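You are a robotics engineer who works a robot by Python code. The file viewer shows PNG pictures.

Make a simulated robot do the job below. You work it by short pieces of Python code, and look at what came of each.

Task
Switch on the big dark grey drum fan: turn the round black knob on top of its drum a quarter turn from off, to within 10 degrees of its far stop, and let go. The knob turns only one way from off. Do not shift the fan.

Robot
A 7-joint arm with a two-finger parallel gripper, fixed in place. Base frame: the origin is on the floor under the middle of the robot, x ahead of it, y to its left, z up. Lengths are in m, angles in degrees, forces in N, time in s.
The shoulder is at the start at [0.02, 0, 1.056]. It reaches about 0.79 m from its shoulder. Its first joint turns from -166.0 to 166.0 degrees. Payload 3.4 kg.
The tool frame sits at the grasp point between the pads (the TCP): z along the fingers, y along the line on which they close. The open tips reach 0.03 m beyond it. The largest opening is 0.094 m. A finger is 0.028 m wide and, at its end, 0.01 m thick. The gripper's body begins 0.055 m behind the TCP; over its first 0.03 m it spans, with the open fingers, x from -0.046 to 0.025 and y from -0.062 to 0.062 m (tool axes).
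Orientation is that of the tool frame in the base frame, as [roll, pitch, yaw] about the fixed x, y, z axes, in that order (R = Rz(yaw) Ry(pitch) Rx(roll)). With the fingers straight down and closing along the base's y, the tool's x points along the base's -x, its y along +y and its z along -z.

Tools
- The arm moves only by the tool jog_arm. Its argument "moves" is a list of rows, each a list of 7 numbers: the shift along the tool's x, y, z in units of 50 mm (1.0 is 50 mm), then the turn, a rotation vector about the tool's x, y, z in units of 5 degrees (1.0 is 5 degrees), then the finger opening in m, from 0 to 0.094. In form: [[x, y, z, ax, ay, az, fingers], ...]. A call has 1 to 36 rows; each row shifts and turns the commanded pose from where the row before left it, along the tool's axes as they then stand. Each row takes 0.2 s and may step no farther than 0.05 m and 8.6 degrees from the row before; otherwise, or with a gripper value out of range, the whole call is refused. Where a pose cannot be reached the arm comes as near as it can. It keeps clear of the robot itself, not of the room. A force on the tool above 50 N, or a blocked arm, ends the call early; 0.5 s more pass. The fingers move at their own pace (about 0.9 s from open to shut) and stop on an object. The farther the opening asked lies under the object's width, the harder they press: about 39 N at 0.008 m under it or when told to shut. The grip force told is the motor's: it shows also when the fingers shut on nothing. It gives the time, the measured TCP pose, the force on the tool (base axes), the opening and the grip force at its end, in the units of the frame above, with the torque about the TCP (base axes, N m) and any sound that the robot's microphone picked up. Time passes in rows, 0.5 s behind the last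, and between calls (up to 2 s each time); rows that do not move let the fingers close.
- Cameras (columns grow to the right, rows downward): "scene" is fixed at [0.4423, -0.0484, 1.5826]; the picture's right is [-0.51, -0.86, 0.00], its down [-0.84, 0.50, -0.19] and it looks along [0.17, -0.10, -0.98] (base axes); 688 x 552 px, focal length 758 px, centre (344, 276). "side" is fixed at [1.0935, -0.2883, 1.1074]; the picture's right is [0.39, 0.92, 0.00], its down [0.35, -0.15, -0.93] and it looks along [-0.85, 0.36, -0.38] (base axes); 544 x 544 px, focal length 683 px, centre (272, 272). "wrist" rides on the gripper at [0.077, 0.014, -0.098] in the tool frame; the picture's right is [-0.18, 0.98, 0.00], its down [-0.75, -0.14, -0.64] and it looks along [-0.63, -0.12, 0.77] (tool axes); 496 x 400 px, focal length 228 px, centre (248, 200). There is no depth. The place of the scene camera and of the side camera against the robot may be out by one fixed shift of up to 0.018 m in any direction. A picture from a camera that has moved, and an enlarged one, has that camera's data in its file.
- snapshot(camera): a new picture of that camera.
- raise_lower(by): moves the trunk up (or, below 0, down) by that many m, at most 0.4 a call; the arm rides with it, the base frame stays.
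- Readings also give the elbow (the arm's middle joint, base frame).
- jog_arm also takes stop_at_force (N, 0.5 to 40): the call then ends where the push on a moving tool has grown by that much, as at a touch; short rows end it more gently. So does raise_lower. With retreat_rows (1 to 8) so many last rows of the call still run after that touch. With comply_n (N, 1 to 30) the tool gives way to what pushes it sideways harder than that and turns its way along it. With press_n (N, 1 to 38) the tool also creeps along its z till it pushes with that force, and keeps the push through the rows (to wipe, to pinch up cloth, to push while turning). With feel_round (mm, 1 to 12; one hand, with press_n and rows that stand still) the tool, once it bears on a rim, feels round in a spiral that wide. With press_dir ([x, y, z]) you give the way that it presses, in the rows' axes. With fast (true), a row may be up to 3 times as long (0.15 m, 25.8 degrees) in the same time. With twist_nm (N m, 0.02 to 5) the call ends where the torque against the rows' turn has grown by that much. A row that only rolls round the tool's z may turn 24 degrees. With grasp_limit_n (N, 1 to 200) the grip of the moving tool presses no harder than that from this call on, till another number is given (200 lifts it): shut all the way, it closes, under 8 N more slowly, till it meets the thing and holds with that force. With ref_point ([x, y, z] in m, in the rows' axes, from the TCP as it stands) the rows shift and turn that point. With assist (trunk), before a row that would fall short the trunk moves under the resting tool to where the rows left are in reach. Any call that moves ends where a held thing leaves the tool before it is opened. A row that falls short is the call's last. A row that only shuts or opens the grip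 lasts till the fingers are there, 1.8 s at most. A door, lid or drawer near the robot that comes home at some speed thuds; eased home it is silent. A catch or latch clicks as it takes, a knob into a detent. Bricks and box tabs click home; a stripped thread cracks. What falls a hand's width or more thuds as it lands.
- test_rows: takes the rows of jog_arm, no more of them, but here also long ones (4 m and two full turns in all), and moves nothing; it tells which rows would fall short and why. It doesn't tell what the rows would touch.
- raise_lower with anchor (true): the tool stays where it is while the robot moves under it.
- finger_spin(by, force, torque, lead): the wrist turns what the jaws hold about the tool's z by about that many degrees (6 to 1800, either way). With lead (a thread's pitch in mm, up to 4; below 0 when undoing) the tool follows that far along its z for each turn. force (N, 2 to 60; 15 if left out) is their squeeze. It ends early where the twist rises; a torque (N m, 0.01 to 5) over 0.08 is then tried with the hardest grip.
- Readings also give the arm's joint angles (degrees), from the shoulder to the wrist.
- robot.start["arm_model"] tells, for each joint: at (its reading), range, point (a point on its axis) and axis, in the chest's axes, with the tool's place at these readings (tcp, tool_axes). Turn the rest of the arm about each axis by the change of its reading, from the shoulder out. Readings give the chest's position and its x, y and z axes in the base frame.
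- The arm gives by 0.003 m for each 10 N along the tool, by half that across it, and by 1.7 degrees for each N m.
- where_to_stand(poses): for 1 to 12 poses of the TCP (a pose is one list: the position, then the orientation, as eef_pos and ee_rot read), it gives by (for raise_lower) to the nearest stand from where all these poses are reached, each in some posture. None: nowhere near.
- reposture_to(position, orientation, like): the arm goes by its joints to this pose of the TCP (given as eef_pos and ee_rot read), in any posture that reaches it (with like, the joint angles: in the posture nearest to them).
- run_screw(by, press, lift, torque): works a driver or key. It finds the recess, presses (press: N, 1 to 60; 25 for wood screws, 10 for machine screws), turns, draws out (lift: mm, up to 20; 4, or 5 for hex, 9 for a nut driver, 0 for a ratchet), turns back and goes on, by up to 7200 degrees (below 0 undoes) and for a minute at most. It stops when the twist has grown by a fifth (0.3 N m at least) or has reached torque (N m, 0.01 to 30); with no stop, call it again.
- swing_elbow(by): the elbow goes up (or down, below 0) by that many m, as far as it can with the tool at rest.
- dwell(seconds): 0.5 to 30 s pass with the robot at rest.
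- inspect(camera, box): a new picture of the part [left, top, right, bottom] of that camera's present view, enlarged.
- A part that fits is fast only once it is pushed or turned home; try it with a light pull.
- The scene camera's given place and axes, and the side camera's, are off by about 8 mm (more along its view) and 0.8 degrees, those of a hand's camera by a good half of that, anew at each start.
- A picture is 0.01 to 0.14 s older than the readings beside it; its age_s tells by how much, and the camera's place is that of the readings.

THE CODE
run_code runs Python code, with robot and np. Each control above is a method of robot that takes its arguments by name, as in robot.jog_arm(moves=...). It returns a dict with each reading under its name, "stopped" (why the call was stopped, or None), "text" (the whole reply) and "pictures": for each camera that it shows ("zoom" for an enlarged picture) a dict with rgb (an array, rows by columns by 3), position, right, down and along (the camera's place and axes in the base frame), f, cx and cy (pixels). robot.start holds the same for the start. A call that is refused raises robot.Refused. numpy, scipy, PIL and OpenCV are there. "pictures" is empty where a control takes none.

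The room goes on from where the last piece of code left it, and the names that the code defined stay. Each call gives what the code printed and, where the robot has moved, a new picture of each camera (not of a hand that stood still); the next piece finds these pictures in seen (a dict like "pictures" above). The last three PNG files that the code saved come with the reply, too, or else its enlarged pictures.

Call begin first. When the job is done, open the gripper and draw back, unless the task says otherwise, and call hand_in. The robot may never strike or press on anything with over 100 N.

Request:
begin()

```text
The code runs in /workdir/runs/start0.
clock: 0.0
eef_pos: [0.3461, 0.1207, 0.9628]
ee_rot: [-179.9, 0.0, -179.9]
contact_force: [0.0, 0.1, -0.1]
ft_torque: [0.02, 0.02, -0.01]
opening: 0.094
grasp_force: 0.0
joint angles: [-10.6, 22.4, 14.1, 117.3, 7.1, 40.6, 18.9]
elbow: [0.1679, 0.0363, 1.3405]
trunk travel left (down, up): [-0.175, 0.211]
chest position: [0.0009, 0.001, 1.0574]
chest axes: [[1.0, 0.0, -0.0012], [0.0, 1.0, -0.0011], [0.0012, 0.0011, 1.0]]
at 0 s; pictures: scene, wrist, side
```

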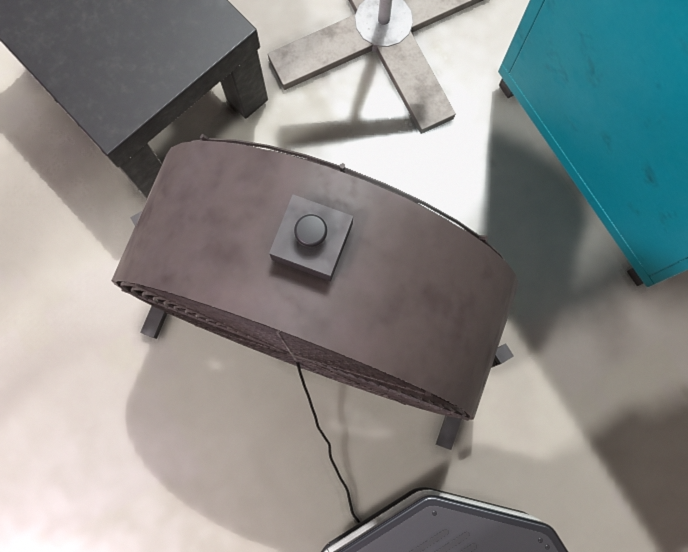

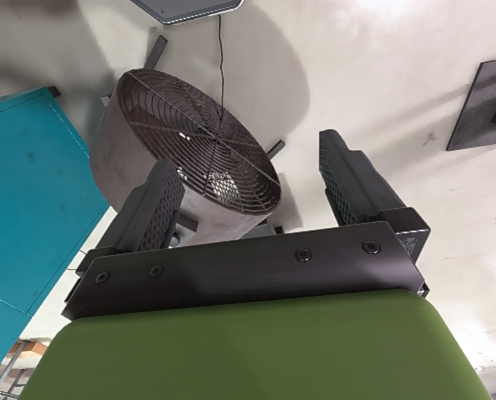

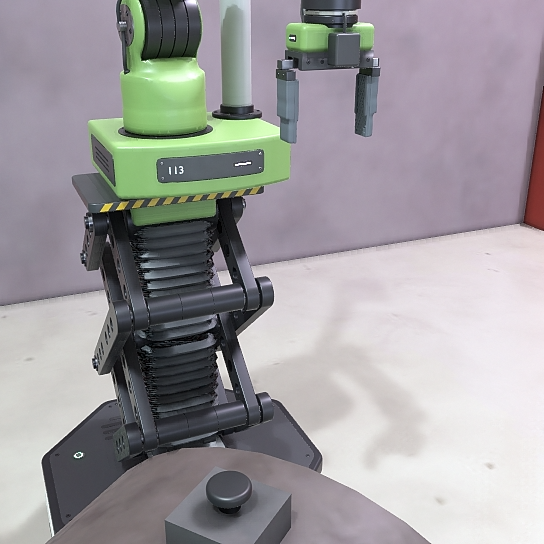

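```python
print(robot.start.keys())
print(robot.start['text'])
for k,v in robot.start['pictures'].items():
    print(k,{a:b for a,b in v.items() if a!='rgb'})
r1=robot.inspect(camera='scene',box=[255,180,370,295])
r2=robot.inspect(camera='side',box=[160,434,300,544])
print(r1['text']); print(r2['text'])
print(robot.start['arm_model'])
```

```text
dict_keys(['stopped', 'text', 'clock', 'eef_pos', 'ee_rot', 'contact_force', 'ft_torque', 'opening', 'grasp_force', 'joint angles', 'elbow', 'trunk travel left (down, up)', 'chest position', 'chest axes', 'pictures', 'arm_model'])
clock: 0.0
eef_pos: [0.3461, 0.1207, 0.9628]
ee_rot: [-179.9, 0.0, -179.9]
contact_force: [0.0, 0.1, -0.1]
ft_torque: [0.02, 0.02, -0.01]
opening: 0.094
grasp_force: 0.0
joint angles: [-10.6, 22.4, 14.1, 117.3, 7.1, 40.6, 18.9]
elbow: [0.1679, 0.0363, 1.3405]
trunk travel left (down, up): [-0.175, 0.211]
chest position: [0.0009, 0.001, 1.0574]
chest axes: [[1.0, 0.0, -0.0012], [0.0, 1.0, -0.0011], [0.0012, 0.0011, 1.0]]
scene {'position': array([ 0.4423, -0.0484,  1.5826]), 'right': array([-0.5129, -0.8584,  0.    ]), 'down': array([-0.8423,  0.5033, -0.1929]), 'along': array([ 0.1656, -0.0989, -0.9812]), 'f': 758.3, 'cx': 344.0, 'cy': 276.0, 'age_s': 0.048}
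wrist {'position': array([0.2679, 0.1371, 1.0611]), 'right': array([ 0.1827,  0.9832, -0.0048]), 'down': array([ 0.7554, -0.1373,  0.6407]), 'along': array([ 0.6292, -0.1207, -0.7677]), 'f': 227.8, 'cx': 248.0, 'cy': 200.0, 'age_s': 0.041}
side {'position': array([ 1.0935, -0.2883,  1.1074]), 'right': array([0.388 , 0.9217, 0.    ]), 'down': array([ 0.347 , -0.1461, -0.9264]), 'along': array([-0.8539,  0.3595, -0.3765]), 'f': 682.9, 'cx': 272.0, 'cy': 272.0, 'age_s': 0.068}
4.80 times; it has an f, cx and cy of its own
3.89 times; it has an f, cx and cy of its own
{'at': [-10.57, 22.41, 14.07, 117.34, 7.14, 40.63, 18.89], 'range': [[-164.0, 164.0], [-84.0, 118.0], [-147.0, 147.0], [2.0, 147.0], [-84.0, 84.0], [-115.0, 115.0], [-172.0, 172.0]], 'point': [[0.0189, -0.001, -0.1535], [0.0187, -0.0011, 0.0008], [0.0548, 0.0055, 0.0901], [0.1678, 0.035, 0.2859], [0.2985, 0.1041, 0.169], [0.3429, 0.1192, 0.1146], [0.343, 0.1192, 0.0446]], 'axis': [[0.0012, 0.0011, -1.0], [-0.1835, 0.983, 0.0008], [0.3736, 0.0689, 0.925], [-0.399, 0.9122, 0.0932], [-0.7165, -0.2467, -0.6525], [-0.3247, 0.9458, -0.0011], [0.0019, -0.0005, -1.0]], 'slides': [False, False, False, False, False, False, False], 'tcp': [0.3433, 0.1191, -0.0904], 'tool_axes': [[-1.0, -0.001, -0.0019], [-0.001, 1.0, -0.0005], [0.0019, -0.0005, -1.0]]}
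at 0 s; pictures: 002_zoom.png, 003_zoom.png
```

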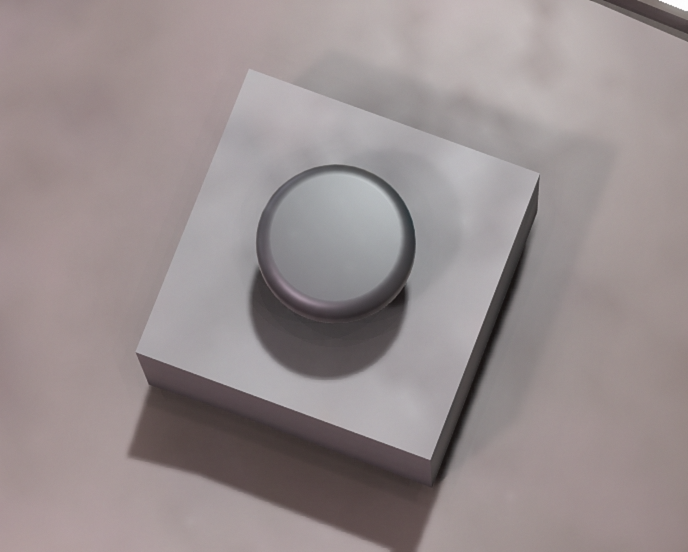

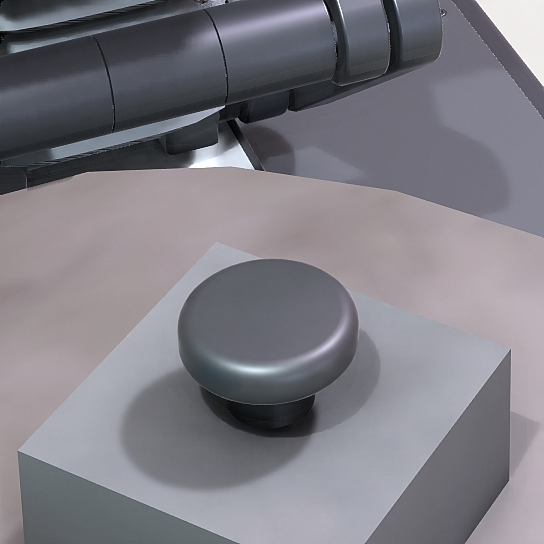

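```python
from scipy.spatial.transform import Rotation as Rot
def ray(p,u,v):
    d=p['along']+p['right']*(u-p['cx'])/p['f']+p['down']*(v-p['cy'])/p['f']
    return np.array(p['position']),d/np.linalg.norm(d)
def tri(rs):
    A=np.zeros((3,3));b=np.zeros(3)
    for o,d in rs:
        M=np.eye(3)-np.outer(d,d);A+=M;b+=M@o
    x=np.linalg.solve(A,b)
    return x,[np.linalg.norm(np.cross(x-o,d)) for o,d in rs]
def proj(p,x):
    d=np.array(x)-p['position'];z=d@p['along']
    return np.array([p['cx']+p['f']*(d@p['right'])/z,p['cy']+p['f']*(d@p['down'])/z])
z1=r1['pictures']['zoom'];z2=r2['pictures']['zoom']
for n,a,b in [('knob',(336,237),(268,311)),('c1',(430,459),(217,242)),('c2',(136,352),(511,349)),('c3',(540,174),(18,452))]:
    x,e=tri([ray(z1,*a),ray(z2,*b)]);print(n,x.round(4),np.round(e,4))
x,e=tri([ray(z1,336,237),ray(z2,268,311)])
print(159/z1['f']*((x-z1['position'])@z1['along']),180/z2['f']*((x-z2['position'])@z2['along']))
```

```text
knob [ 0.6525 -0.1356  0.7256] [0.0059 0.0059]
c1 [ 0.5976 -0.1294  0.7024] [0.0061 0.0061]
c2 [ 0.6581 -0.0801  0.7018] [0.0058 0.0058]
c3 [ 0.6466 -0.1905  0.7012] [0.0062 0.0062]
0.038629654022271726 0.03902518243793568
at 0 s; pictures: none, as the robot has not moved
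```

```python
state=robot.start
def Rof(s): return Rot.from_euler('xyz',s['ee_rot'],degrees=True)
def rows_to(s,pos,R,fing,step=0.03,astep=6):
    p0=np.array(s['eef_pos']);R0=Rof(s)
    dp=np.array(pos)-p0;rv=(R0.inv()*R).as_rotvec()
    n=int(max(1,np.ceil(np.linalg.norm(dp)/step),np.ceil(np.degrees(np.linalg.norm(rv))/astep)))
    rows=[];Rc=R0
    for i in range(n):
        t=Rc.inv().apply(dp/n)/0.05
        rows.append([*map(float,t),*map(float,np.degrees(rv/n)/5),fing])
        Rc=Rc*Rot.from_rotvec(rv/n)
    return rows
def Rdown(yaw): return Rot.from_euler('xyz',[180,0,180+yaw],degrees=True)
def go(pos,R,fing=0.094,step=0.03,astep=6,**k):
    global state
    rows=rows_to(state,pos,R,fing,step,astep)
    state=robot.jog_arm(moves=rows,**k);print(state['text']);return state
rows=rows_to(state,[0.645,-0.133,0.85],Rdown(0),0.094)
print(robot.test_rows(moves=rows)['text'])
go([0.645,-0.133,0.85],Rdown(0));
```

```text
would fall short: row 12, 13, 14 (row 12: the arm is stretched; short by 0.006 m and 0.0 degrees; no clear posture reaches the last pose from here; it does with the tool turned by [0.0, -30.0, 0.0] degrees about the base axes; with assist the robot looks for a place from which the rows are in reach)
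clock: 3.0
eef_pos: [0.5966, -0.0942, 0.8684]
ee_rot: [-180.0, -0.1, -180.0]
contact_force: [-0.7, 0.0, 0.3]
ft_torque: [0.01, -0.03, 0.01]
opening: 0.094
grasp_force: 0.0
joint angles: [9.3, 82.9, -0.2, 11.8, -0.6, 85.3, -8.8]
elbow: [0.3393, -0.0537, 1.0593]
out of reach, approached as far as the arm can: row 12 (row 12: the arm is stretched; short by 0.007 m and 0.0 degrees)
joints allow a turn about the tool's z of: [190.0, -170.0]
trunk travel left (down, up): [-0.175, 0.211]
chest position: [0.0028, 0.0002, 1.0559]
chest axes: [[1.0, 0.0, -0.0021], [0.0, 1.0, -0.0003], [0.0021, 0.0003, 1.0]]
at 3 s; pictures: scene, wrist, side
```

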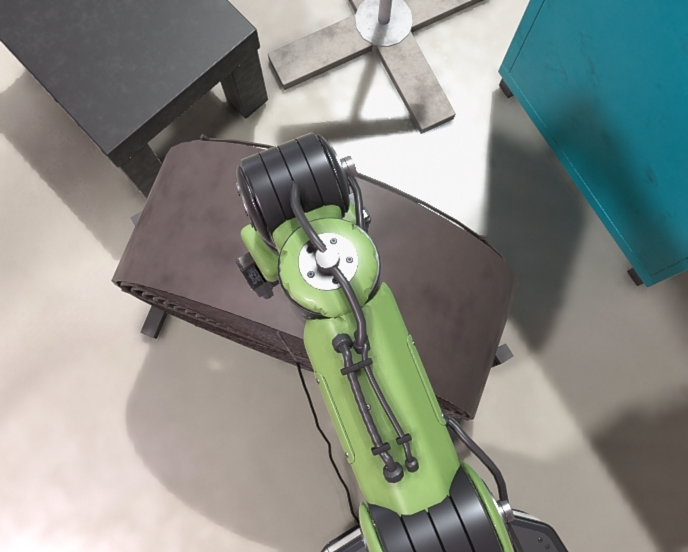

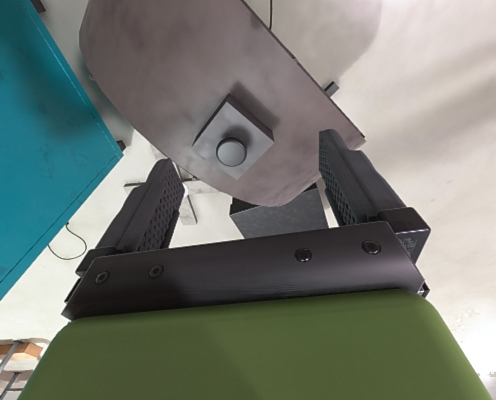

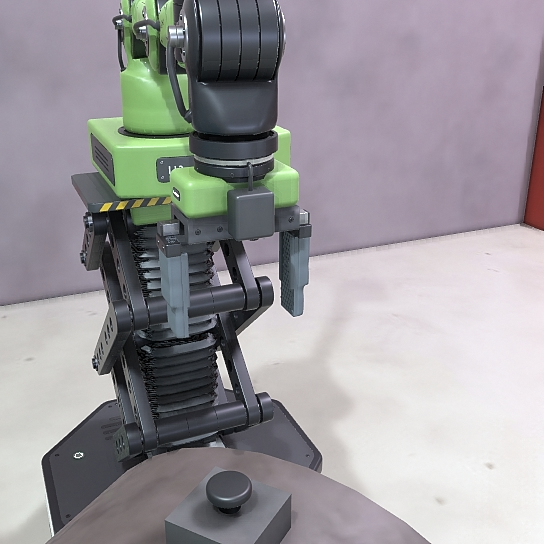

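```python
def Rt(phi,th): return Rot.from_euler('z',phi,degrees=True)*Rot.from_euler('y',-th,degrees=True)*Rdown(0)
K=np.array([0.6525,-0.1356,0.7195])
def pose(phi,th,d=0.022):
    R=Rt(phi,th);return [*map(float,K-R.apply([0,0,d])),*map(float,R.as_euler('xyz',degrees=True))]
for th in (20,25,30,35,40):
    print(th,robot.where_to_stand(poses=[pose(p,th) for p in (38,10,-12,-35,-62)])['text'],'|',robot.where_to_stand(poses=[pose(p,th) for p in (10,-12,-35)])['text'])
ia=robot.inspect(camera='wrist',box=[180,85,290,195])
ib=robot.inspect(camera='side',box=[150,205,320,375])
sA=state
```

```text
20 by: None | by: None
25 by: None | by: None
30 by: None | by: -0.1
35 by: None | by: -0.1
40 by: None | by: -0.1
at 3 s; pictures: scene, wrist, side, 017_zoom.png, 018_zoom.png
```

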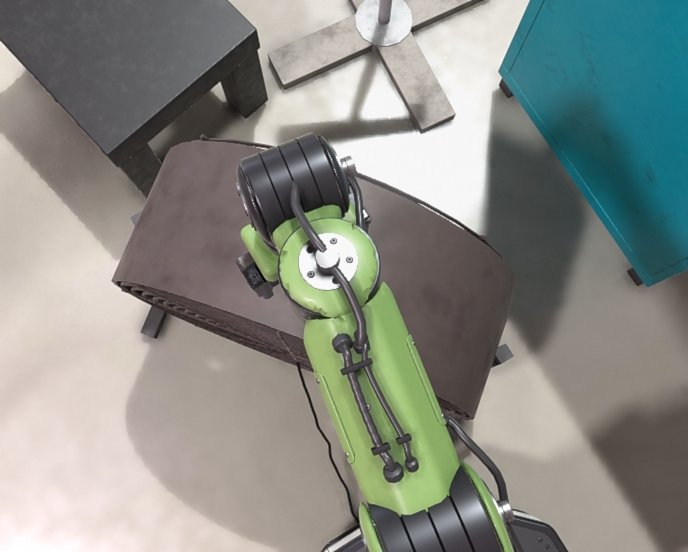

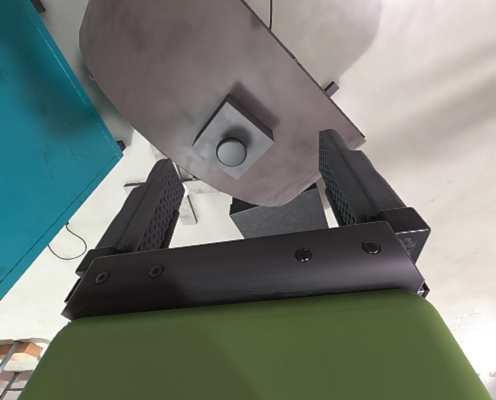

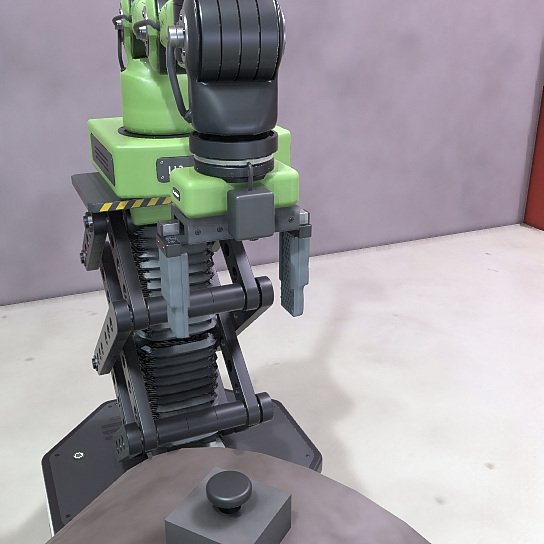

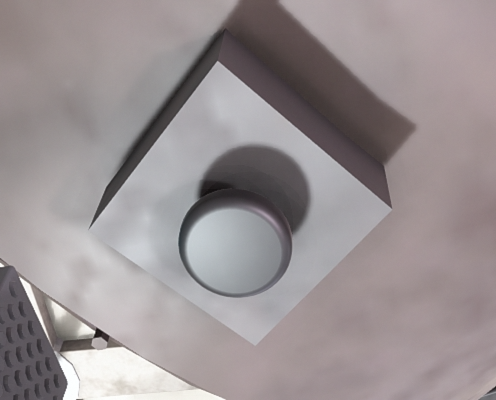

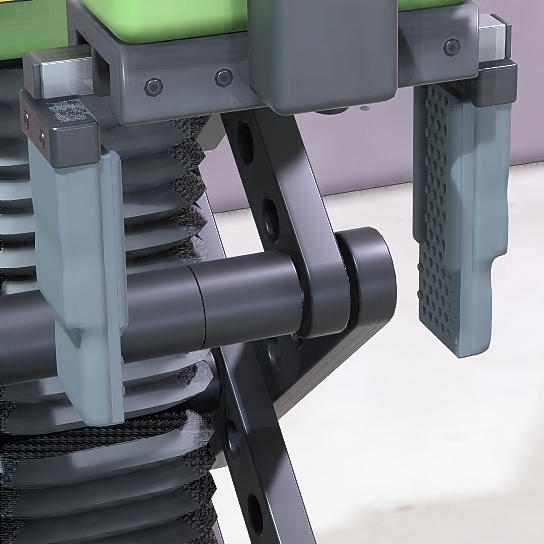

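```python
zA=ia['pictures']['zoom']
for n,a,b,c in [('knob',(336,237),(268,311),(235,249)),('c1',(430,459),(217,242),(218,61)),('c2',(136,352),(511,349),(392,209)),('c3',(540,174),(18,452),(90,228))]:
    x,e=tri([ray(z1,*a),ray(z2,*b),ray(zA,*c)]);print(n,x.round(4),np.round(e,4))
go([0.60,-0.124,0.83],Rt(-12,32),astep=4);
state=robot.raise_lower(by=-0.13,anchor=True);print(state['text'])
```

```text
knob [ 0.6491 -0.131   0.72  ] [0.0064 0.0092 0.0085]
c1 [ 0.5947 -0.125   0.6982] [0.0056 0.0095 0.0081]
c2 [ 0.6549 -0.0759  0.6977] [0.0063 0.0083 0.0072]
c3 [ 0.6438 -0.1863  0.6945] [0.0058 0.0103 0.0091]
clock: 5.4
eef_pos: [0.5993, -0.1228, 0.8316]
ee_rot: [-179.8, 32.1, 168.0]
contact_force: [0.6, 0.2, 0.7]
ft_torque: [-0.02, 0.04, 0.0]
opening: 0.094
grasp_force: 0.0
joint angles: [13.3, 60.1, 2.6, 82.0, 2.0, 5.7, -1.4]
elbow: [0.3082, -0.0672, 1.1847]
joints allow a turn about the tool's z of: [240.0, -240.0]
trunk travel left (down, up): [-0.175, 0.211]
chest position: [0.0013, -0.0005, 1.0558]
chest axes: [[1.0, 0.0, -0.0019], [0.0, 1.0, -0.0003], [0.0019, 0.0003, 1.0]]
clock: 7.9
eef_pos: [0.5993, -0.1224, 0.8317]
ee_rot: [-179.9, 32.0, 168.0]
contact_force: [-0.7, 0.4, 1.0]
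ft_torque: [-0.01, 0.08, 0.03]
opening: 0.094
grasp_force: 0.1
joint angles: [13.5, 45.3, 3.3, 80.5, 2.6, 22.1, -1.6]
elbow: [0.2667, -0.0563, 1.1312]
trunk travel left (down, up): [-0.045, 0.341]
chest position: [0.0023, 0.0003, 0.9266]
chest axes: [[1.0, 0.0, -0.0018], [0.0, 1.0, -0.0003], [0.0018, 0.0003, 1.0]]
at 8 s; pictures: scene, wrist, side
```

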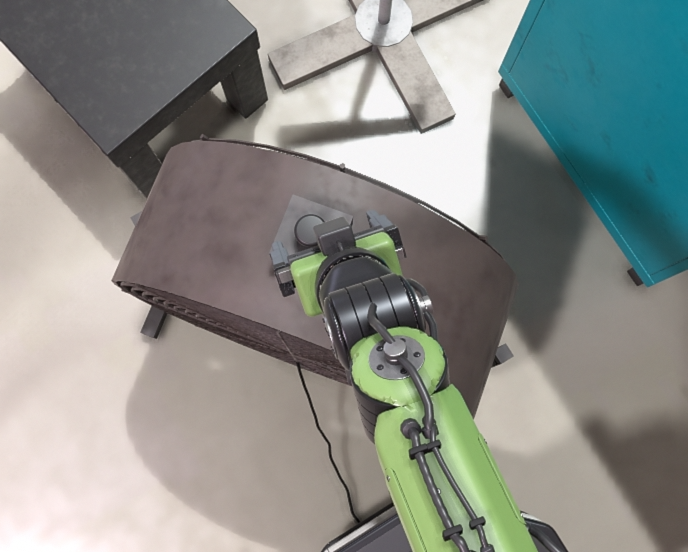

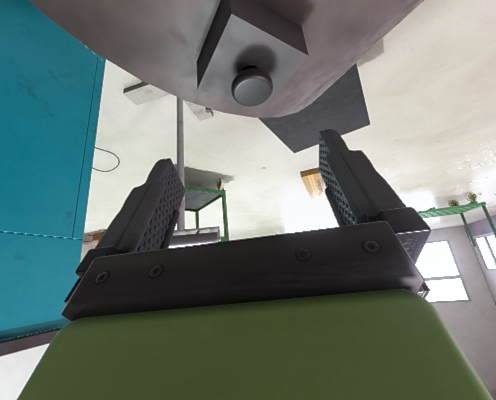

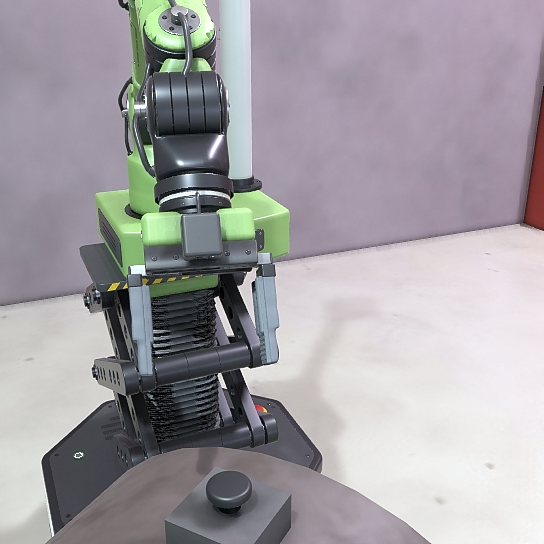

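```python
from PIL import Image
K=np.array([0.648,-0.130,0.714])
views=[(sA,zA)]
def shot(half=60):
    p=state['pictures']['wrist'] if state['pictures'] else robot.snapshot(camera='wrist')['pictures']['wrist']
    u,v=proj(p,K)
    l=int(np.clip(u-half*1.24,0,496-2*half*1.24));t=int(np.clip(v-half,0,400-2*half))
    r=robot.inspect(camera='wrist',box=[l,t,int(l+2*half*1.24),t+2*half])
    views.append((state,r['pictures']['zoom']));return r['pictures']['zoom']
for phi,th in [(-12,32),(20,32),(-44,32)]:
    R=Rt(phi,th)
    go(K-R.apply([0,0,0.105]),R,astep=4)
    shot(55)
```

```text
clock: 9.2
eef_pos: [0.5935, -0.1202, 0.8035]
ee_rot: [-179.9, 32.0, 168.1]
contact_force: [-0.5, -0.9, -0.2]
ft_torque: [-0.02, 0.01, 0.01]
opening: 0.094
grasp_force: 0.1
joint angles: [13.2, 47.0, 3.3, 84.3, 2.7, 16.7, -1.2]
elbow: [0.2725, -0.056, 1.1207]
joints allow a turn about the tool's z of: [220.0, -220.0]
trunk travel left (down, up): [-0.045, 0.341]
chest position: [0.0023, 0.0003, 0.9266]
chest axes: [[1.0, 0.0, -0.0019], [0.0, 1.0, -0.0004], [0.0019, 0.0004, 1.0]]
clock: 11.4
eef_pos: [0.595, -0.1475, 0.8015]
ee_rot: [179.8, 32.0, -160.3]
contact_force: [-0.4, 0.6, 0.6]
ft_torque: [-0.01, 0.0, 0.0]
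opening: 0.094
grasp_force: 0.1
joint angles: [26.3, 53.6, 3.4, 70.8, -22.5, 29.9, -28.9]
elbow: [0.273, -0.1205, 1.0892]
joints allow a turn about the tool's z of: [280.0, -190.0]
trunk travel left (down, up): [-0.045, 0.341]
chest position: [0.0023, 0.0001, 0.9266]
chest axes: [[1.0, 0.0, -0.0019], [0.0, 1.0, -0.0001], [0.0019, 0.0001, 1.0]]
clock: 14.9
eef_pos: [0.6069, -0.0923, 0.8035]
ee_rot: [179.7, 32.0, 136.1]
contact_force: [-0.1, 0.5, 0.7]
ft_torque: [-0.03, -0.02, 0.02]
opening: 0.094
grasp_force: 0.0
joint angles: [-0.6, 53.6, 2.5, 70.3, 27.7, 28.8, 26.1]
elbow: [0.2983, 0.0009, 1.0892]
joints allow a turn about the tool's z of: [190.0, -280.0]
trunk travel left (down, up): [-0.045, 0.341]
chest position: [0.0025, 0.0007, 0.9266]
chest axes: [[1.0, 0.0, -0.0021], [0.0, 1.0, -0.0008], [0.0021, 0.0008, 1.0]]
at 15 s; pictures: scene, wrist, side, 025_zoom.png, 028_zoom.png, 031_zoom.png
```

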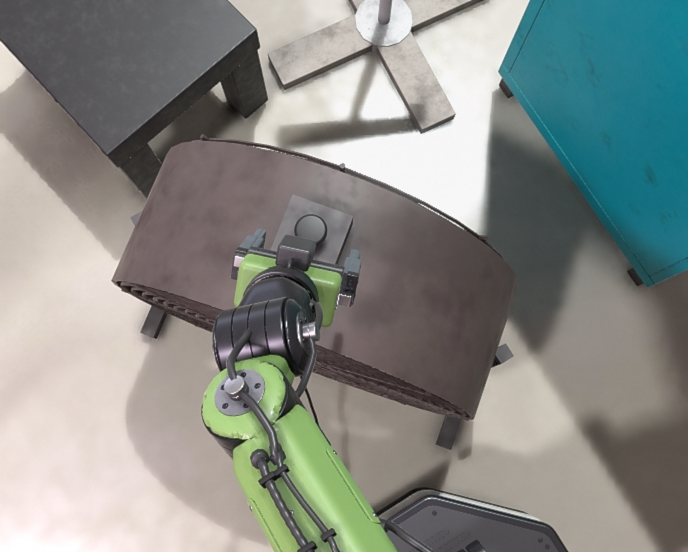

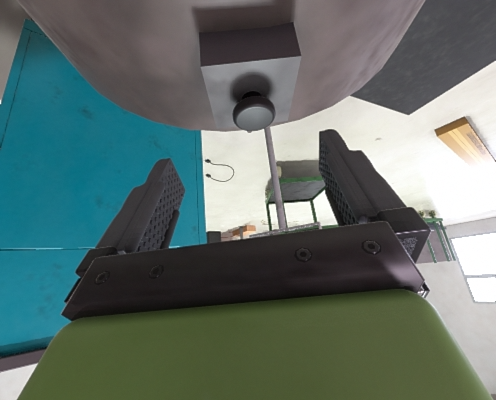

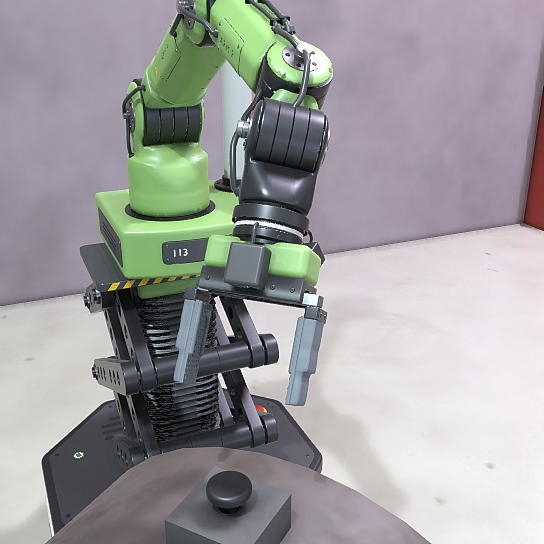

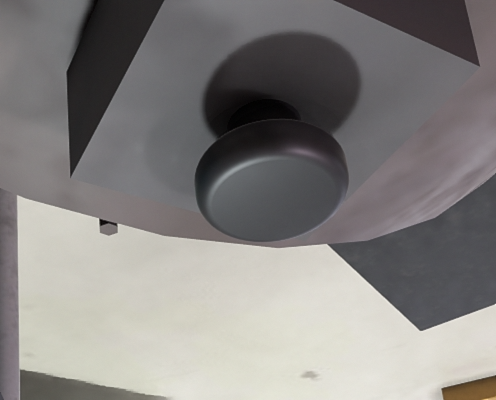

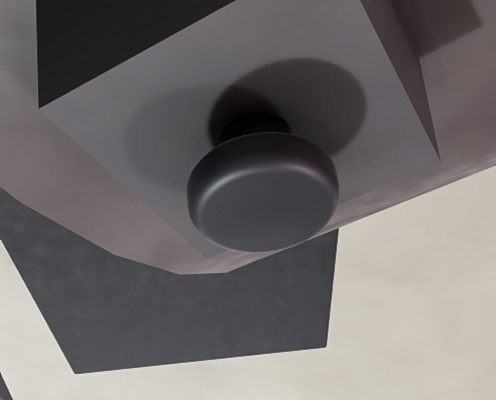

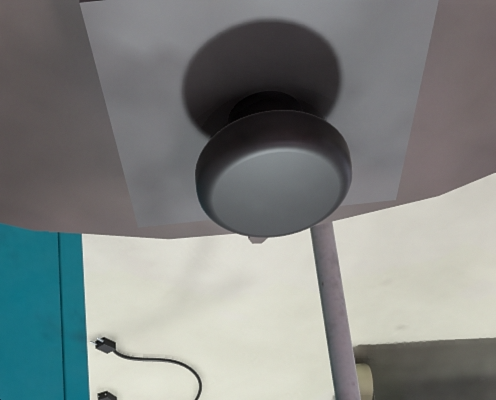

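```python
from scipy.optimize import least_squares
obs=[(0,'k',(235,249)),(0,'c1',(218,61)),(0,'c2',(392,209)),(0,'c3',(90,228)),(0,'c4',(256,345)),
(1,'c3',(71,179)),(1,'c2',(479,65)),(1,'k',(272,196)),
(2,'c3',(39,108)),(2,'c2',(440,162)),(2,'k',(264,211)),
(3,'c3',(139,226)),(3,'c4',(396,201)),(3,'c1',(81,2)),(3,'k',(274,191))]
def corr(s,p,dt,dr):
    R=Rof(s);Q=R*Rot.from_rotvec(dr)*R.inv()
    q=dict(p);q['position']=p['position']+R.apply(dt)
    for a in ('right','down','along'):q[a]=Q.apply(p[a])
    return q
def pts(x):
    cx,cy,zb,zk,h,a=x[:6]
    P={'k':np.array([cx,cy,zk])}
    for n,o in (('c1',0),('c2',-90),('c4',180),('c3',90)):
        P[n]=np.array([cx+h*np.cos(a+np.radians(o)),cy+h*np.sin(a+np.radians(o)),zb])
    return P
def res(x):
    P=pts(x);r=[]
    for i,n,uv in obs:
        s,p=views[i];q=corr(s,p,x[6:9],x[9:12])
        r+=list((proj(q,P[n])-uv)/(4 if n=='k' else 2))
    r+=list(x[6:9]/0.003)+list(x[9:12]/np.radians(0.35))
    return np.array(r)
f=least_squares(res,[0.648,-0.13,0.697,0.72,0.055,np.radians(174),0,0,0,0,0,0],x_scale=0.01)
cov=np.linalg.inv(f.jac.T@f.jac)
print(f.x.round(4),np.sqrt(np.diag(cov)).round(4));print(f.fun.round(1))
```

```text
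[ 6.5210e-01 -1.2480e-01  6.9420e-01  7.1690e-01  5.5600e-02  3.0285e+00
 -1.3000e-03  1.8000e-03 -4.7000e-03  4.6000e-03 -3.6000e-03  5.6000e-03] [0.0005 0.0005 0.0017 0.0016 0.0007 0.0066 0.002  0.0011 0.0022 0.0042
 0.0043 0.0049]
[-0.1  0.4 -0.2  0.  -0.1  0.2 -0.9  1.1 -0.5  0.1  0.2 -0.9  0.4  1.1
  0.3  0.4  0.2 -0.3  0.8 -0.4  0.3 -0.6  0.  -0.1 -0.4 -1.2 -0.2  0.4
  0.2 -0.1 -0.4  0.6 -1.6  0.8 -0.6  0.9]
at 15 s; pictures: none, as the robot has not moved
```

```python
K=np.array([0.6521,-0.1248,0.711])
for th in (28,30,33,36):
    for span in (25,30,35,40,47):
        print(th,span,robot.where_to_stand(poses=[pose(p,th) for p in (-11+span,-11,-11-span)])['text'],end=' | ')
    print()
R=Rt(-11,30)
go(K-R.apply([0,0,0.105]),R,astep=4,fing=0.062)
go(K-R.apply([0,0,0.022])+[0,0,0.028],R,step=0.012,fing=0.062,stop_at_force=4)
shot(70);robot.inspect(camera='side',box=[160,404,300,544]);
```

```text
28 25 by: 0.0 | 28 30 by: None | 28 35 by: None | 28 40 by: None | 28 47 by: None | 
30 25 by: 0.0 | 30 30 by: 0.0 | 30 35 by: None | 30 40 by: None | 30 47 by: None | 
33 25 by: 0.0 | 33 30 by: 0.0 | 33 35 by: 0.0 | 33 40 by: None | 33 47 by: None | 
36 25 by: 0.0 | 36 30 by: 0.0 | 36 35 by: 0.0 | 36 40 by: 0.0 | 36 47 by: None | 
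clock: 17.1
eef_pos: [0.6026, -0.1145, 0.8023]
ee_rot: [-179.7, 30.3, 168.8]
contact_force: [-0.1, 0.5, -0.2]
ft_torque: [-0.01, -0.02, -0.01]
opening: 0.0623
grasp_force: 0.1
joint angles: [12.3, 48.8, 2.9, 79.4, 2.8, 21.4, -1.3]
elbow: [0.2798, -0.0554, 1.1129]
joints allow a turn about the tool's z of: [230.0, -230.0]
trunk travel left (down, up): [-0.045, 0.341]
chest position: [0.0024, 0.0003, 0.9266]
chest axes: [[1.0, 0.0, -0.0019], [0.0, 1.0, -0.0003], [0.0019, 0.0003, 1.0]]
clock: 20.0
eef_pos: [0.6395, -0.1229, 0.757]
ee_rot: [180.0, 29.8, 169.1]
contact_force: [0.6, 0.8, 0.1]
ft_torque: [0.01, 0.01, 0.02]
opening: 0.0623
grasp_force: 0.1
joint angles: [12.3, 60.4, 2.6, 64.4, 2.0, 25.2, -2.0]
elbow: [0.3102, -0.061, 1.0553]
joints allow a turn about the tool's z of: [270.0, -270.0]
trunk travel left (down, up): [-0.045, 0.341]
chest position: [0.0025, 0.0003, 0.9266]
chest axes: [[1.0, 0.0, -0.0021], [0.0, 1.0, -0.0003], [0.0021, 0.0003, 1.0]]
at 20 s; pictures: scene, wrist, side, 056_zoom.png, 057_zoom.png
```

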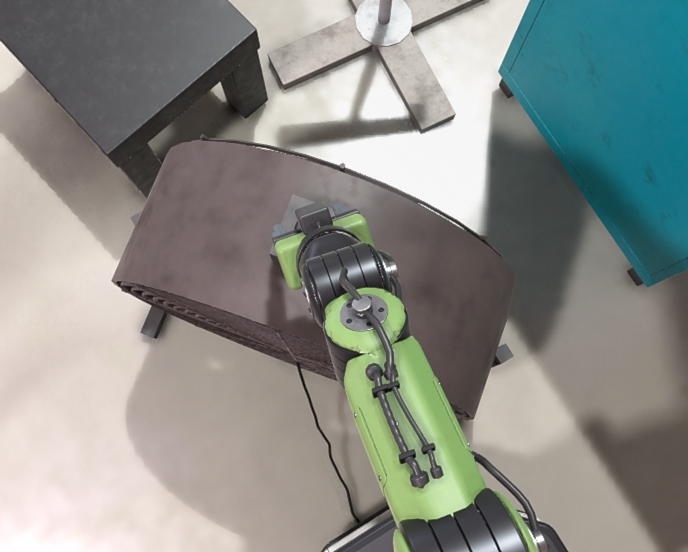

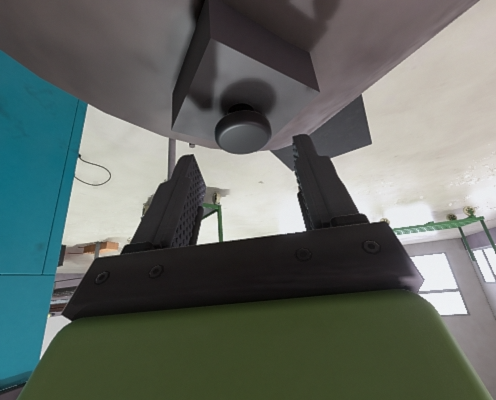

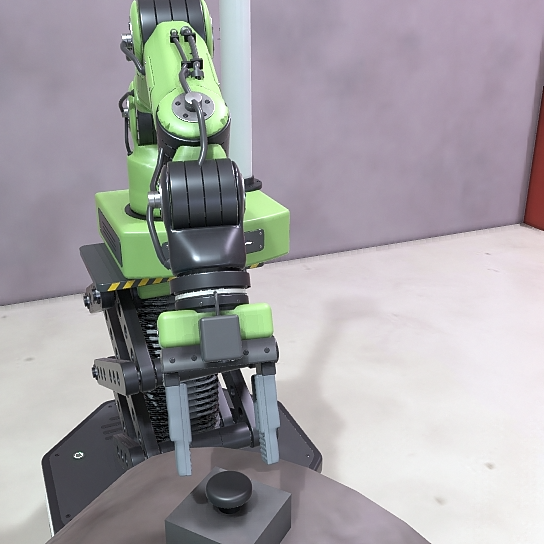

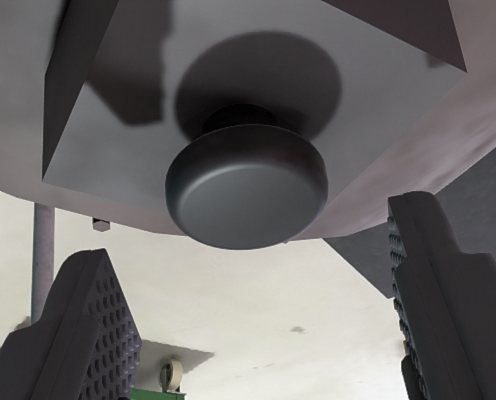

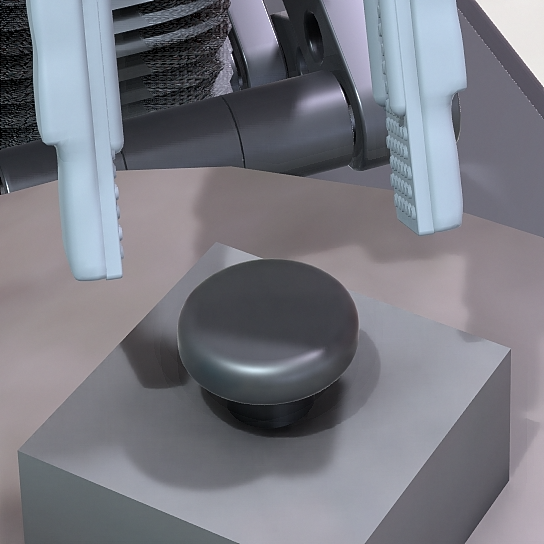

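```python
go(K-R.apply([0,0,0.022]),R,step=0.003,fing=0.062,stop_at_force=3)
shot(70);robot.inspect(camera='side',box=[160,404,300,544]);
```

```text
clock: 22.3
eef_pos: [0.6421, -0.1224, 0.7306]
ee_rot: [180.0, 29.9, 169.1]
contact_force: [0.3, 0.2, 0.4]
ft_torque: [0.02, -0.02, 0.01]
opening: 0.0623
grasp_force: 0.0
joint angles: [12.1, 63.7, 2.6, 63.6, 2.0, 22.7, -1.9]
elbow: [0.3166, -0.0608, 1.0389]
joints allow a turn about the tool's z of: [270.0, -270.0]
trunk travel left (down, up): [-0.045, 0.341]
chest position: [0.0026, 0.0003, 0.9266]
chest axes: [[1.0, 0.0, -0.0022], [0.0, 1.0, -0.0003], [0.0022, 0.0003, 1.0]]
at 22 s; pictures: scene, wrist, side, 061_zoom.png, 062_zoom.png
```

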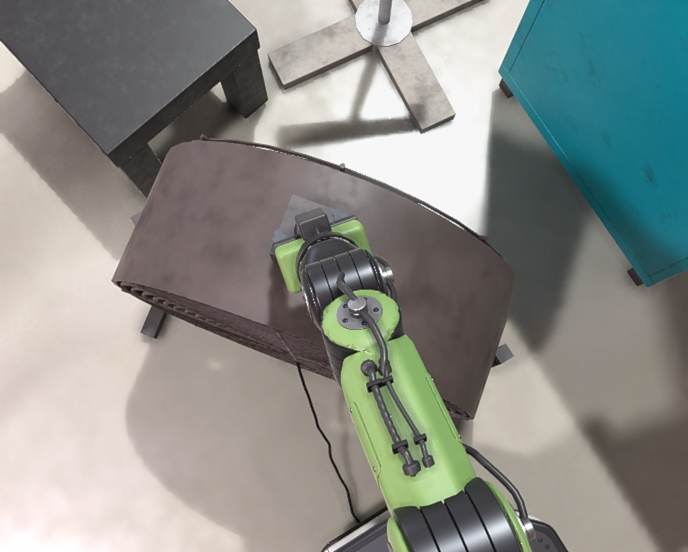

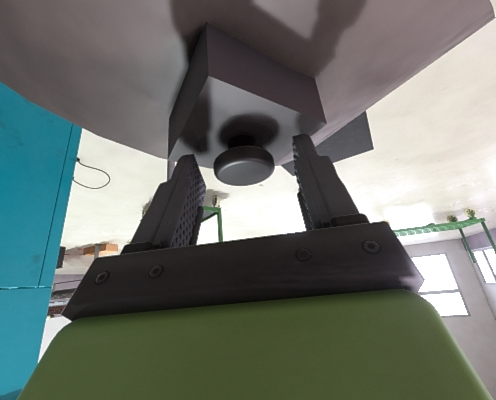

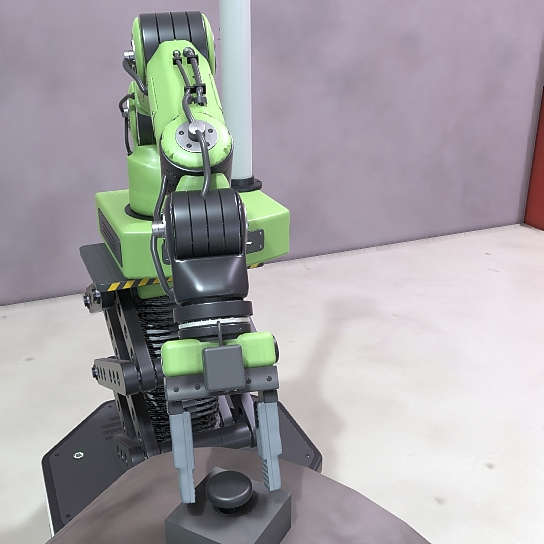

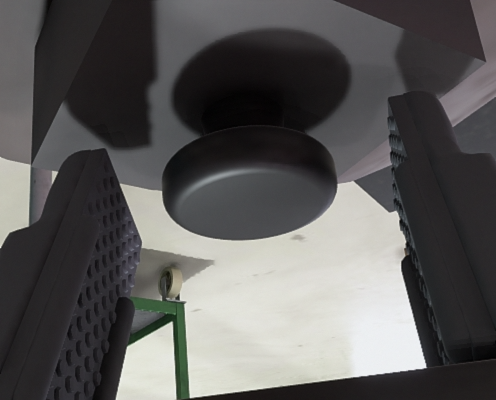

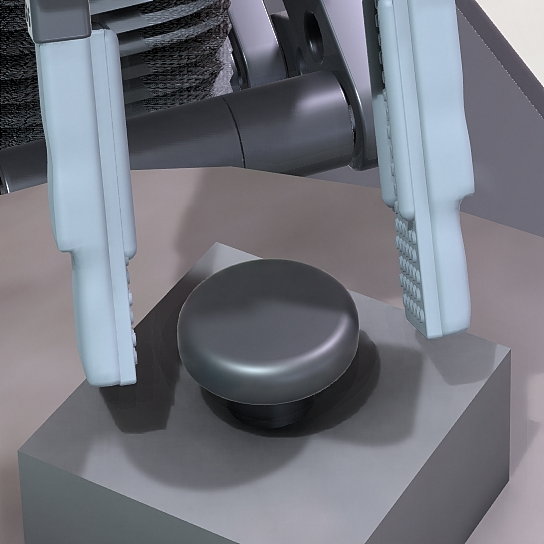

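```python
obs+=[(4,'c3',(42,181)),(4,'c2',(466,73)),(4,'k',(247,207)),(5,'c3',(32,166)),(5,'c2',(486,62)),(5,'k',(250,204))]
f=least_squares(res,f.x,x_scale=0.01)
cov=np.linalg.inv(f.jac.T@f.jac)
print(f.x.round(4),np.sqrt(np.diag(cov)).round(4));print(f.fun.round(1))
p=np.array(state['eef_pos'])
go(p-[0,0,0.010],R,step=0.0007,fing=0.062,stop_at_force=2.5)
print(state['stopped'])
robot.inspect(camera='side',box=[160,404,300,544]);
ztouch=state['eef_pos'][2]
go([p[0],p[1],ztouch+0.004],R,step=0.002,fing=0.062);
```

```text
[ 6.5230e-01 -1.2470e-01  6.9310e-01  7.1620e-01  5.6200e-02  3.0311e+00
 -1.0000e-04  1.8000e-03 -6.7000e-03  3.8000e-03 -3.2000e-03  4.3000e-03] [0.0004 0.0005 0.0013 0.0014 0.0005 0.0057 0.0015 0.0008 0.0013 0.0027
 0.0029 0.0041]
[-0.   0.4 -0.2  0.1  0.   0.1 -0.6  1.2 -0.2  0.1  0.3 -0.9 -0.2  1.1
  0.2  0.4  0.2 -0.2  0.3 -0.5  0.1 -0.6  0.2 -0.2 -0.6 -1.3 -0.1  0.7
  0.2 -0.1  0.1 -0.1  1.4 -0.2  0.5 -0.1 -0.9  0.  -0.5  0.2 -0.1  0.1
 -0.   0.6 -2.2  0.6 -0.5  0.7]
clock: 25.9
eef_pos: [0.6441, -0.1218, 0.7231]
ee_rot: [-179.9, 29.9, 169.2]
contact_force: [0.4, 1.0, 2.6]
ft_torque: [-0.03, -0.02, 0.01]
opening: 0.0618
grasp_force: 0.0
joint angles: [12.1, 64.9, 2.5, 62.8, 2.0, 22.3, -2.0]
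elbow: [0.3202, -0.0613, 1.0305]
joints allow a turn about the tool's z of: [270.0, -270.0]
trunk travel left (down, up): [-0.047, 0.339]
chest position: [0.0025, 0.0004, 0.9266]
chest axes: [[1.0, 0.0, -0.002], [0.0, 1.0, -0.0004], [0.002, 0.0004, 1.0]]
stopped in row 15: the force on the tool changed by as much as was asked; the commanded pose now lies on the row's line, as far along as the tool got
stopped in row 15: the force on the tool changed by as much as was asked; the commanded pose now lies on the row's line, as far along as the tool got
clock: 26.8
eef_pos: [0.6407, -0.1207, 0.7269]
ee_rot: [179.4, 30.1, 168.8]
contact_force: [-0.2, 0.1, 0.1]
ft_torque: [-0.04, 0.02, -0.01]
opening: 0.062
grasp_force: 0.0
joint angles: [12.4, 64.1, 2.7, 63.9, 1.6, 21.9, -1.9]
elbow: [0.3164, -0.0644, 1.0363]
joints allow a turn about the tool's z of: [270.0, -270.0]
trunk travel left (down, up): [-0.047, 0.339]
chest position: [0.0025, 0.0003, 0.9266]
chest axes: [[1.0, 0.0, -0.0021], [0.0, 1.0, -0.0004], [0.0021, 0.0004, 1.0]]
at 27 s; pictures: scene, wrist, side, 065_zoom.png
```

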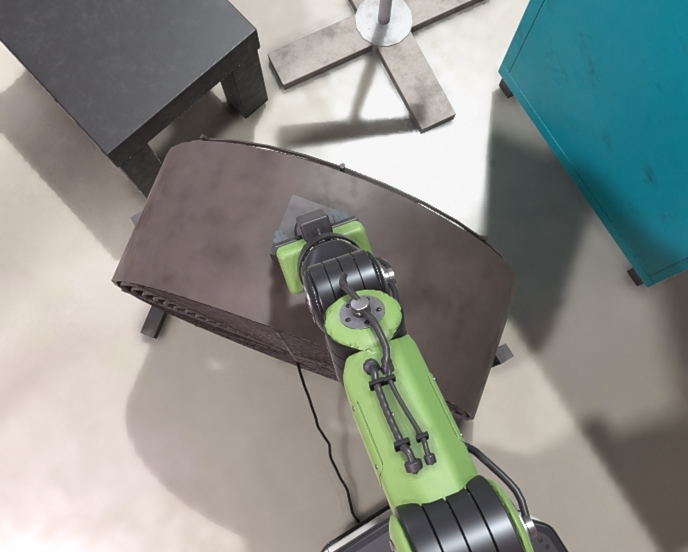

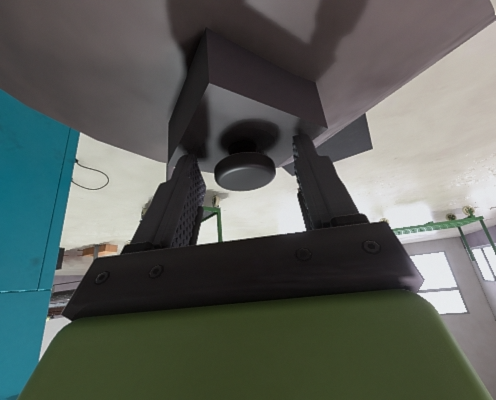

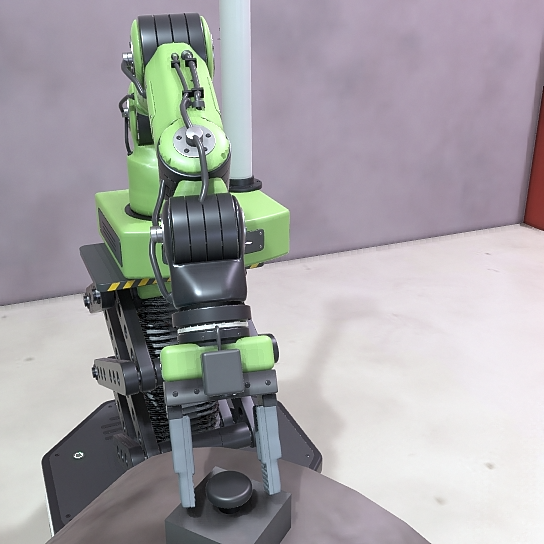

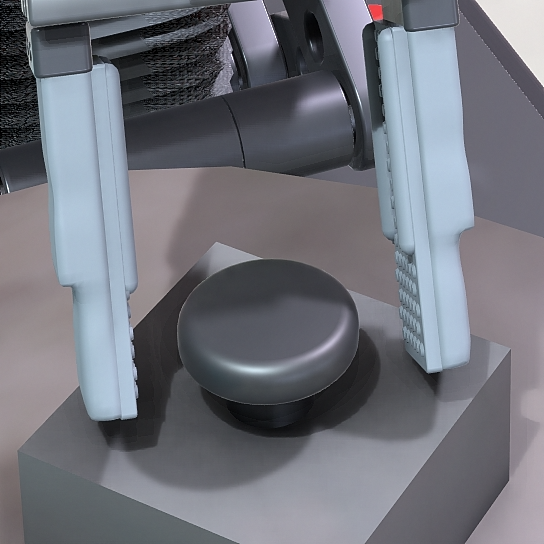

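```python
K=np.array([0.6523,-0.1247,0.710])
D=0.020
def brief(s,tag=''):
    R_=Rof(s);F=np.array(s['contact_force']);T=np.array(s['ft_torque']);p=np.array(s['eef_pos'])
    Tk=T+np.cross(p-K,F)
    yax=R_.apply([0,1,0]);phi=np.degrees(np.arctan2(-yax[0],yax[1]))
    extra=[l for l in s['text'].split('\n') if not l.startswith(('clock','eef_pos','ee_rot','contact_force','ft_torque','opening','grasp_force','joint','elbow','trunk','chest'))]
    print(tag,'phi %.1f'%phi,'ref-K mm',((p+R_.apply([0,0,D])-K)*1000).round(1),'F',F,'Fy_tool %.1f'%(F@yax),'Tk',Tk.round(3),'open',s['opening'],'grip',s['grasp_force'],extra)
    return phi
def goq(pos,R,fing,step=0.003,astep=3,**k):
    global state
    rows=rows_to(state,pos,R,fing,step,astep)
    state=robot.jog_arm(moves=rows,**k);brief(state);return state
goq(K-R.apply([0,0,D]),R,0.048)
state=robot.jog_arm(moves=[[0,0,0,0,0,0,0.048]]*4);brief(state,'free')
state=robot.jog_arm(moves=[[0,0,0,0,0,0,0.0]]*6,grasp_limit_n=5);brief(state,'grip5')
state=robot.jog_arm(moves=[[0,0,0,0,0,0,0.0]]*5);brief(state,'hold')
shot(70);robot.inspect(camera='side',box=[160,404,300,544]);
```

```text
phi -11.4 ref-K mm [ 0.2 -2.3  0.7] F [-0.7 -0.5  0.2] Fy_tool -0.6 Tk [-0.011 -0.011  0.005] open 0.0477 grip 0.0 []
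free phi -11.4 ref-K mm [ 0.2 -2.2  0.7] F [ 0.6 -0.4  0.3] Fy_tool -0.3 Tk [ 0.017  0.034 -0.026] open 0.0477 grip 0.1 ['mean force: [0.13, -0.11, 0.11]']
grip5 phi -10.9 ref-K mm [-1.3  0.  -0. ] F [ 0.4  1.8 -0.3] Fy_tool 1.8 Tk [ 0.008  0.014 -0.011] open 0.0395 grip 4.3 ['mean force: [-0.04, 1.72, 0.15]']
hold phi -10.9 ref-K mm [-1.3  0.  -0. ] F [0.6 3.1 0.8] Fy_tool 3.2 Tk [-0.022 -0.021 -0.016] open 0.0395 grip 4.3 ['mean force: [0.44, 3.12, 0.56]']
at 33 s; pictures: scene, wrist, side, 073_zoom.png, 074_zoom.png
```

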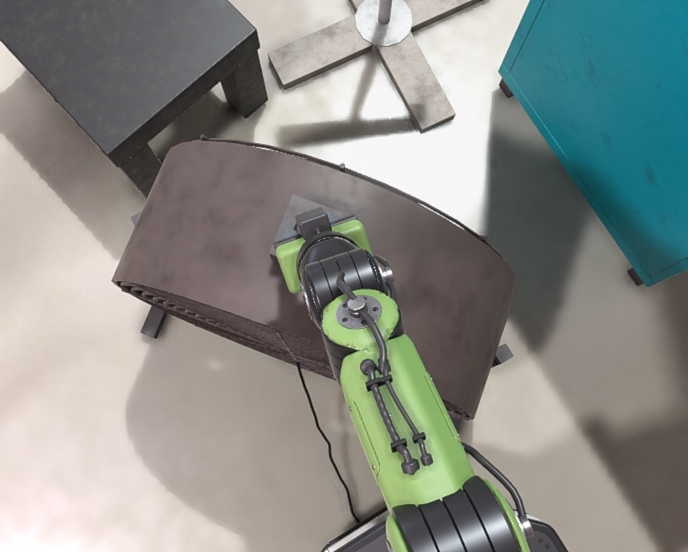

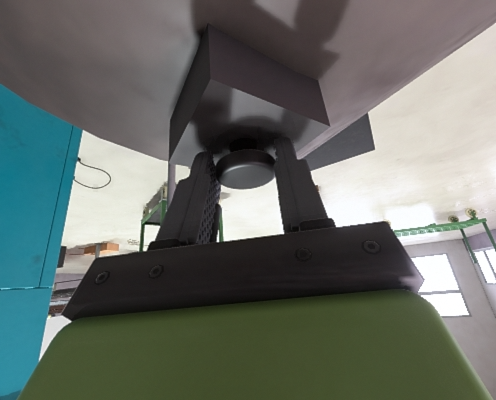

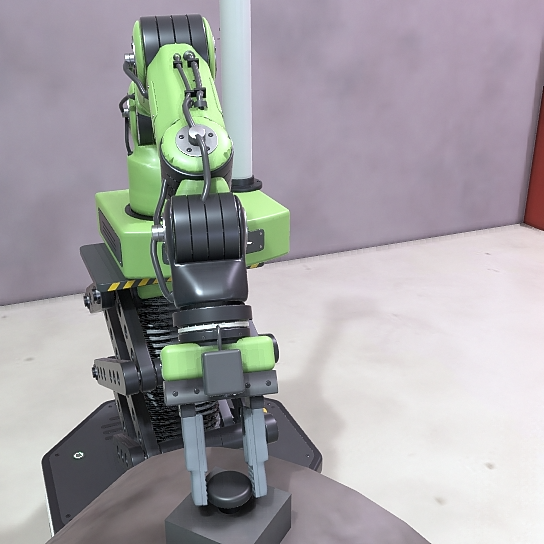

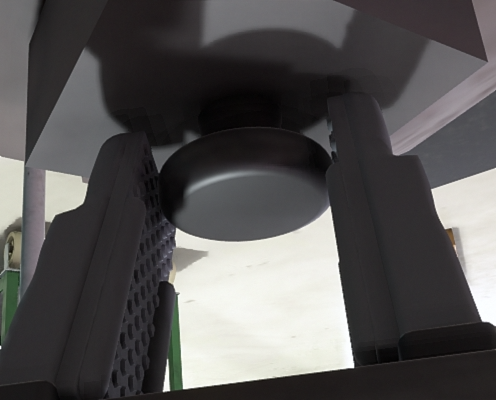

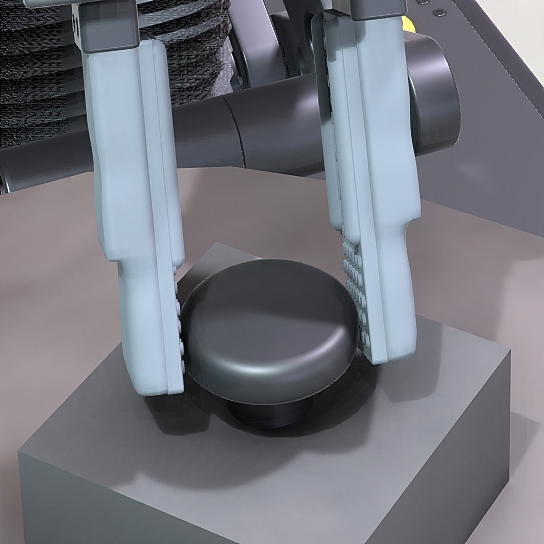

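```python
def shift(dp,fing=0.0,**k):
    global state
    t=Rof(state).inv().apply(dp)/0.05
    state=robot.jog_arm(moves=[[*map(float,t),0,0,0,fing]]+[[0,0,0,0,0,0,fing]]*4,**k);return brief(state,'shift')
def turn(deg,n,tw=0.25,still=3):
    global state
    R_=Rof(state);ref=R_.inv().apply(K-np.array(state['eef_pos']));ref[1]=0
    ax=R_.inv().apply([0,0,1])*deg/n/5
    state=robot.jog_arm(moves=[[0,0,0,*map(float,ax),0.0]]*n+[[0,0,0,0,0,0,0.0]]*still,ref_point=[float(a) for a in ref],twist_nm=tw)
    return brief(state,'turn %+.1f'%deg)
shift([0.0001,0.0007,0])
state=robot.jog_arm(moves=[[0,0,0,0,0,0,0.0]]*6,grasp_limit_n=25);phi0=brief(state,'grip25')
for i in range(3):
    turn(-2,3,tw=0.2)
    if state['stopped']:break
```

```text
shift phi -10.9 ref-K mm [-1.3  0.  -0. ] F [-0.8  2.2  1.1] Fy_tool 2.0 Tk [0.094 0.008 0.047] open 0.0395 grip 5.0 ['mean force: [-1.18, 2.34, 0.78]']
grip25 phi -11.1 ref-K mm [-1.3 -0.1 -0.1] F [-0.8  1.4  0. ] Fy_tool 1.2 Tk [ 0.046 -0.034 -0.014] open 0.0394 grip 21.5 ['mean force: [-1.41, 2.16, 0.78]']
turn -2.0 phi -13.4 ref-K mm [-1.3  0.  -0.1] F [-1.8  3.   0.1] Fy_tool 2.5 Tk [ 0.009 -0.05   0.021] open 0.0394 grip 22.4 ['mean force: [-1.74, 2.14, 0.61]']
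turn -2.0 phi -15.2 ref-K mm [-0.8 -1.   0.1] F [-2.4  1.   2.7] Fy_tool 0.3 Tk [ 0.037 -0.013 -0.006] open 0.0394 grip 22.2 ['mean force: [-2.58, 2.22, 2.61]']
turn -2.0 phi -17.3 ref-K mm [-0.9 -0.9  0.2] F [-2.1  2.2  1.5] Fy_tool 1.5 Tk [ 0.005 -0.061  0.052] open 0.0394 grip 22.0 ['mean force: [-1.26, 2.0, 0.86]']
at 39 s; pictures: scene, wrist, side
```

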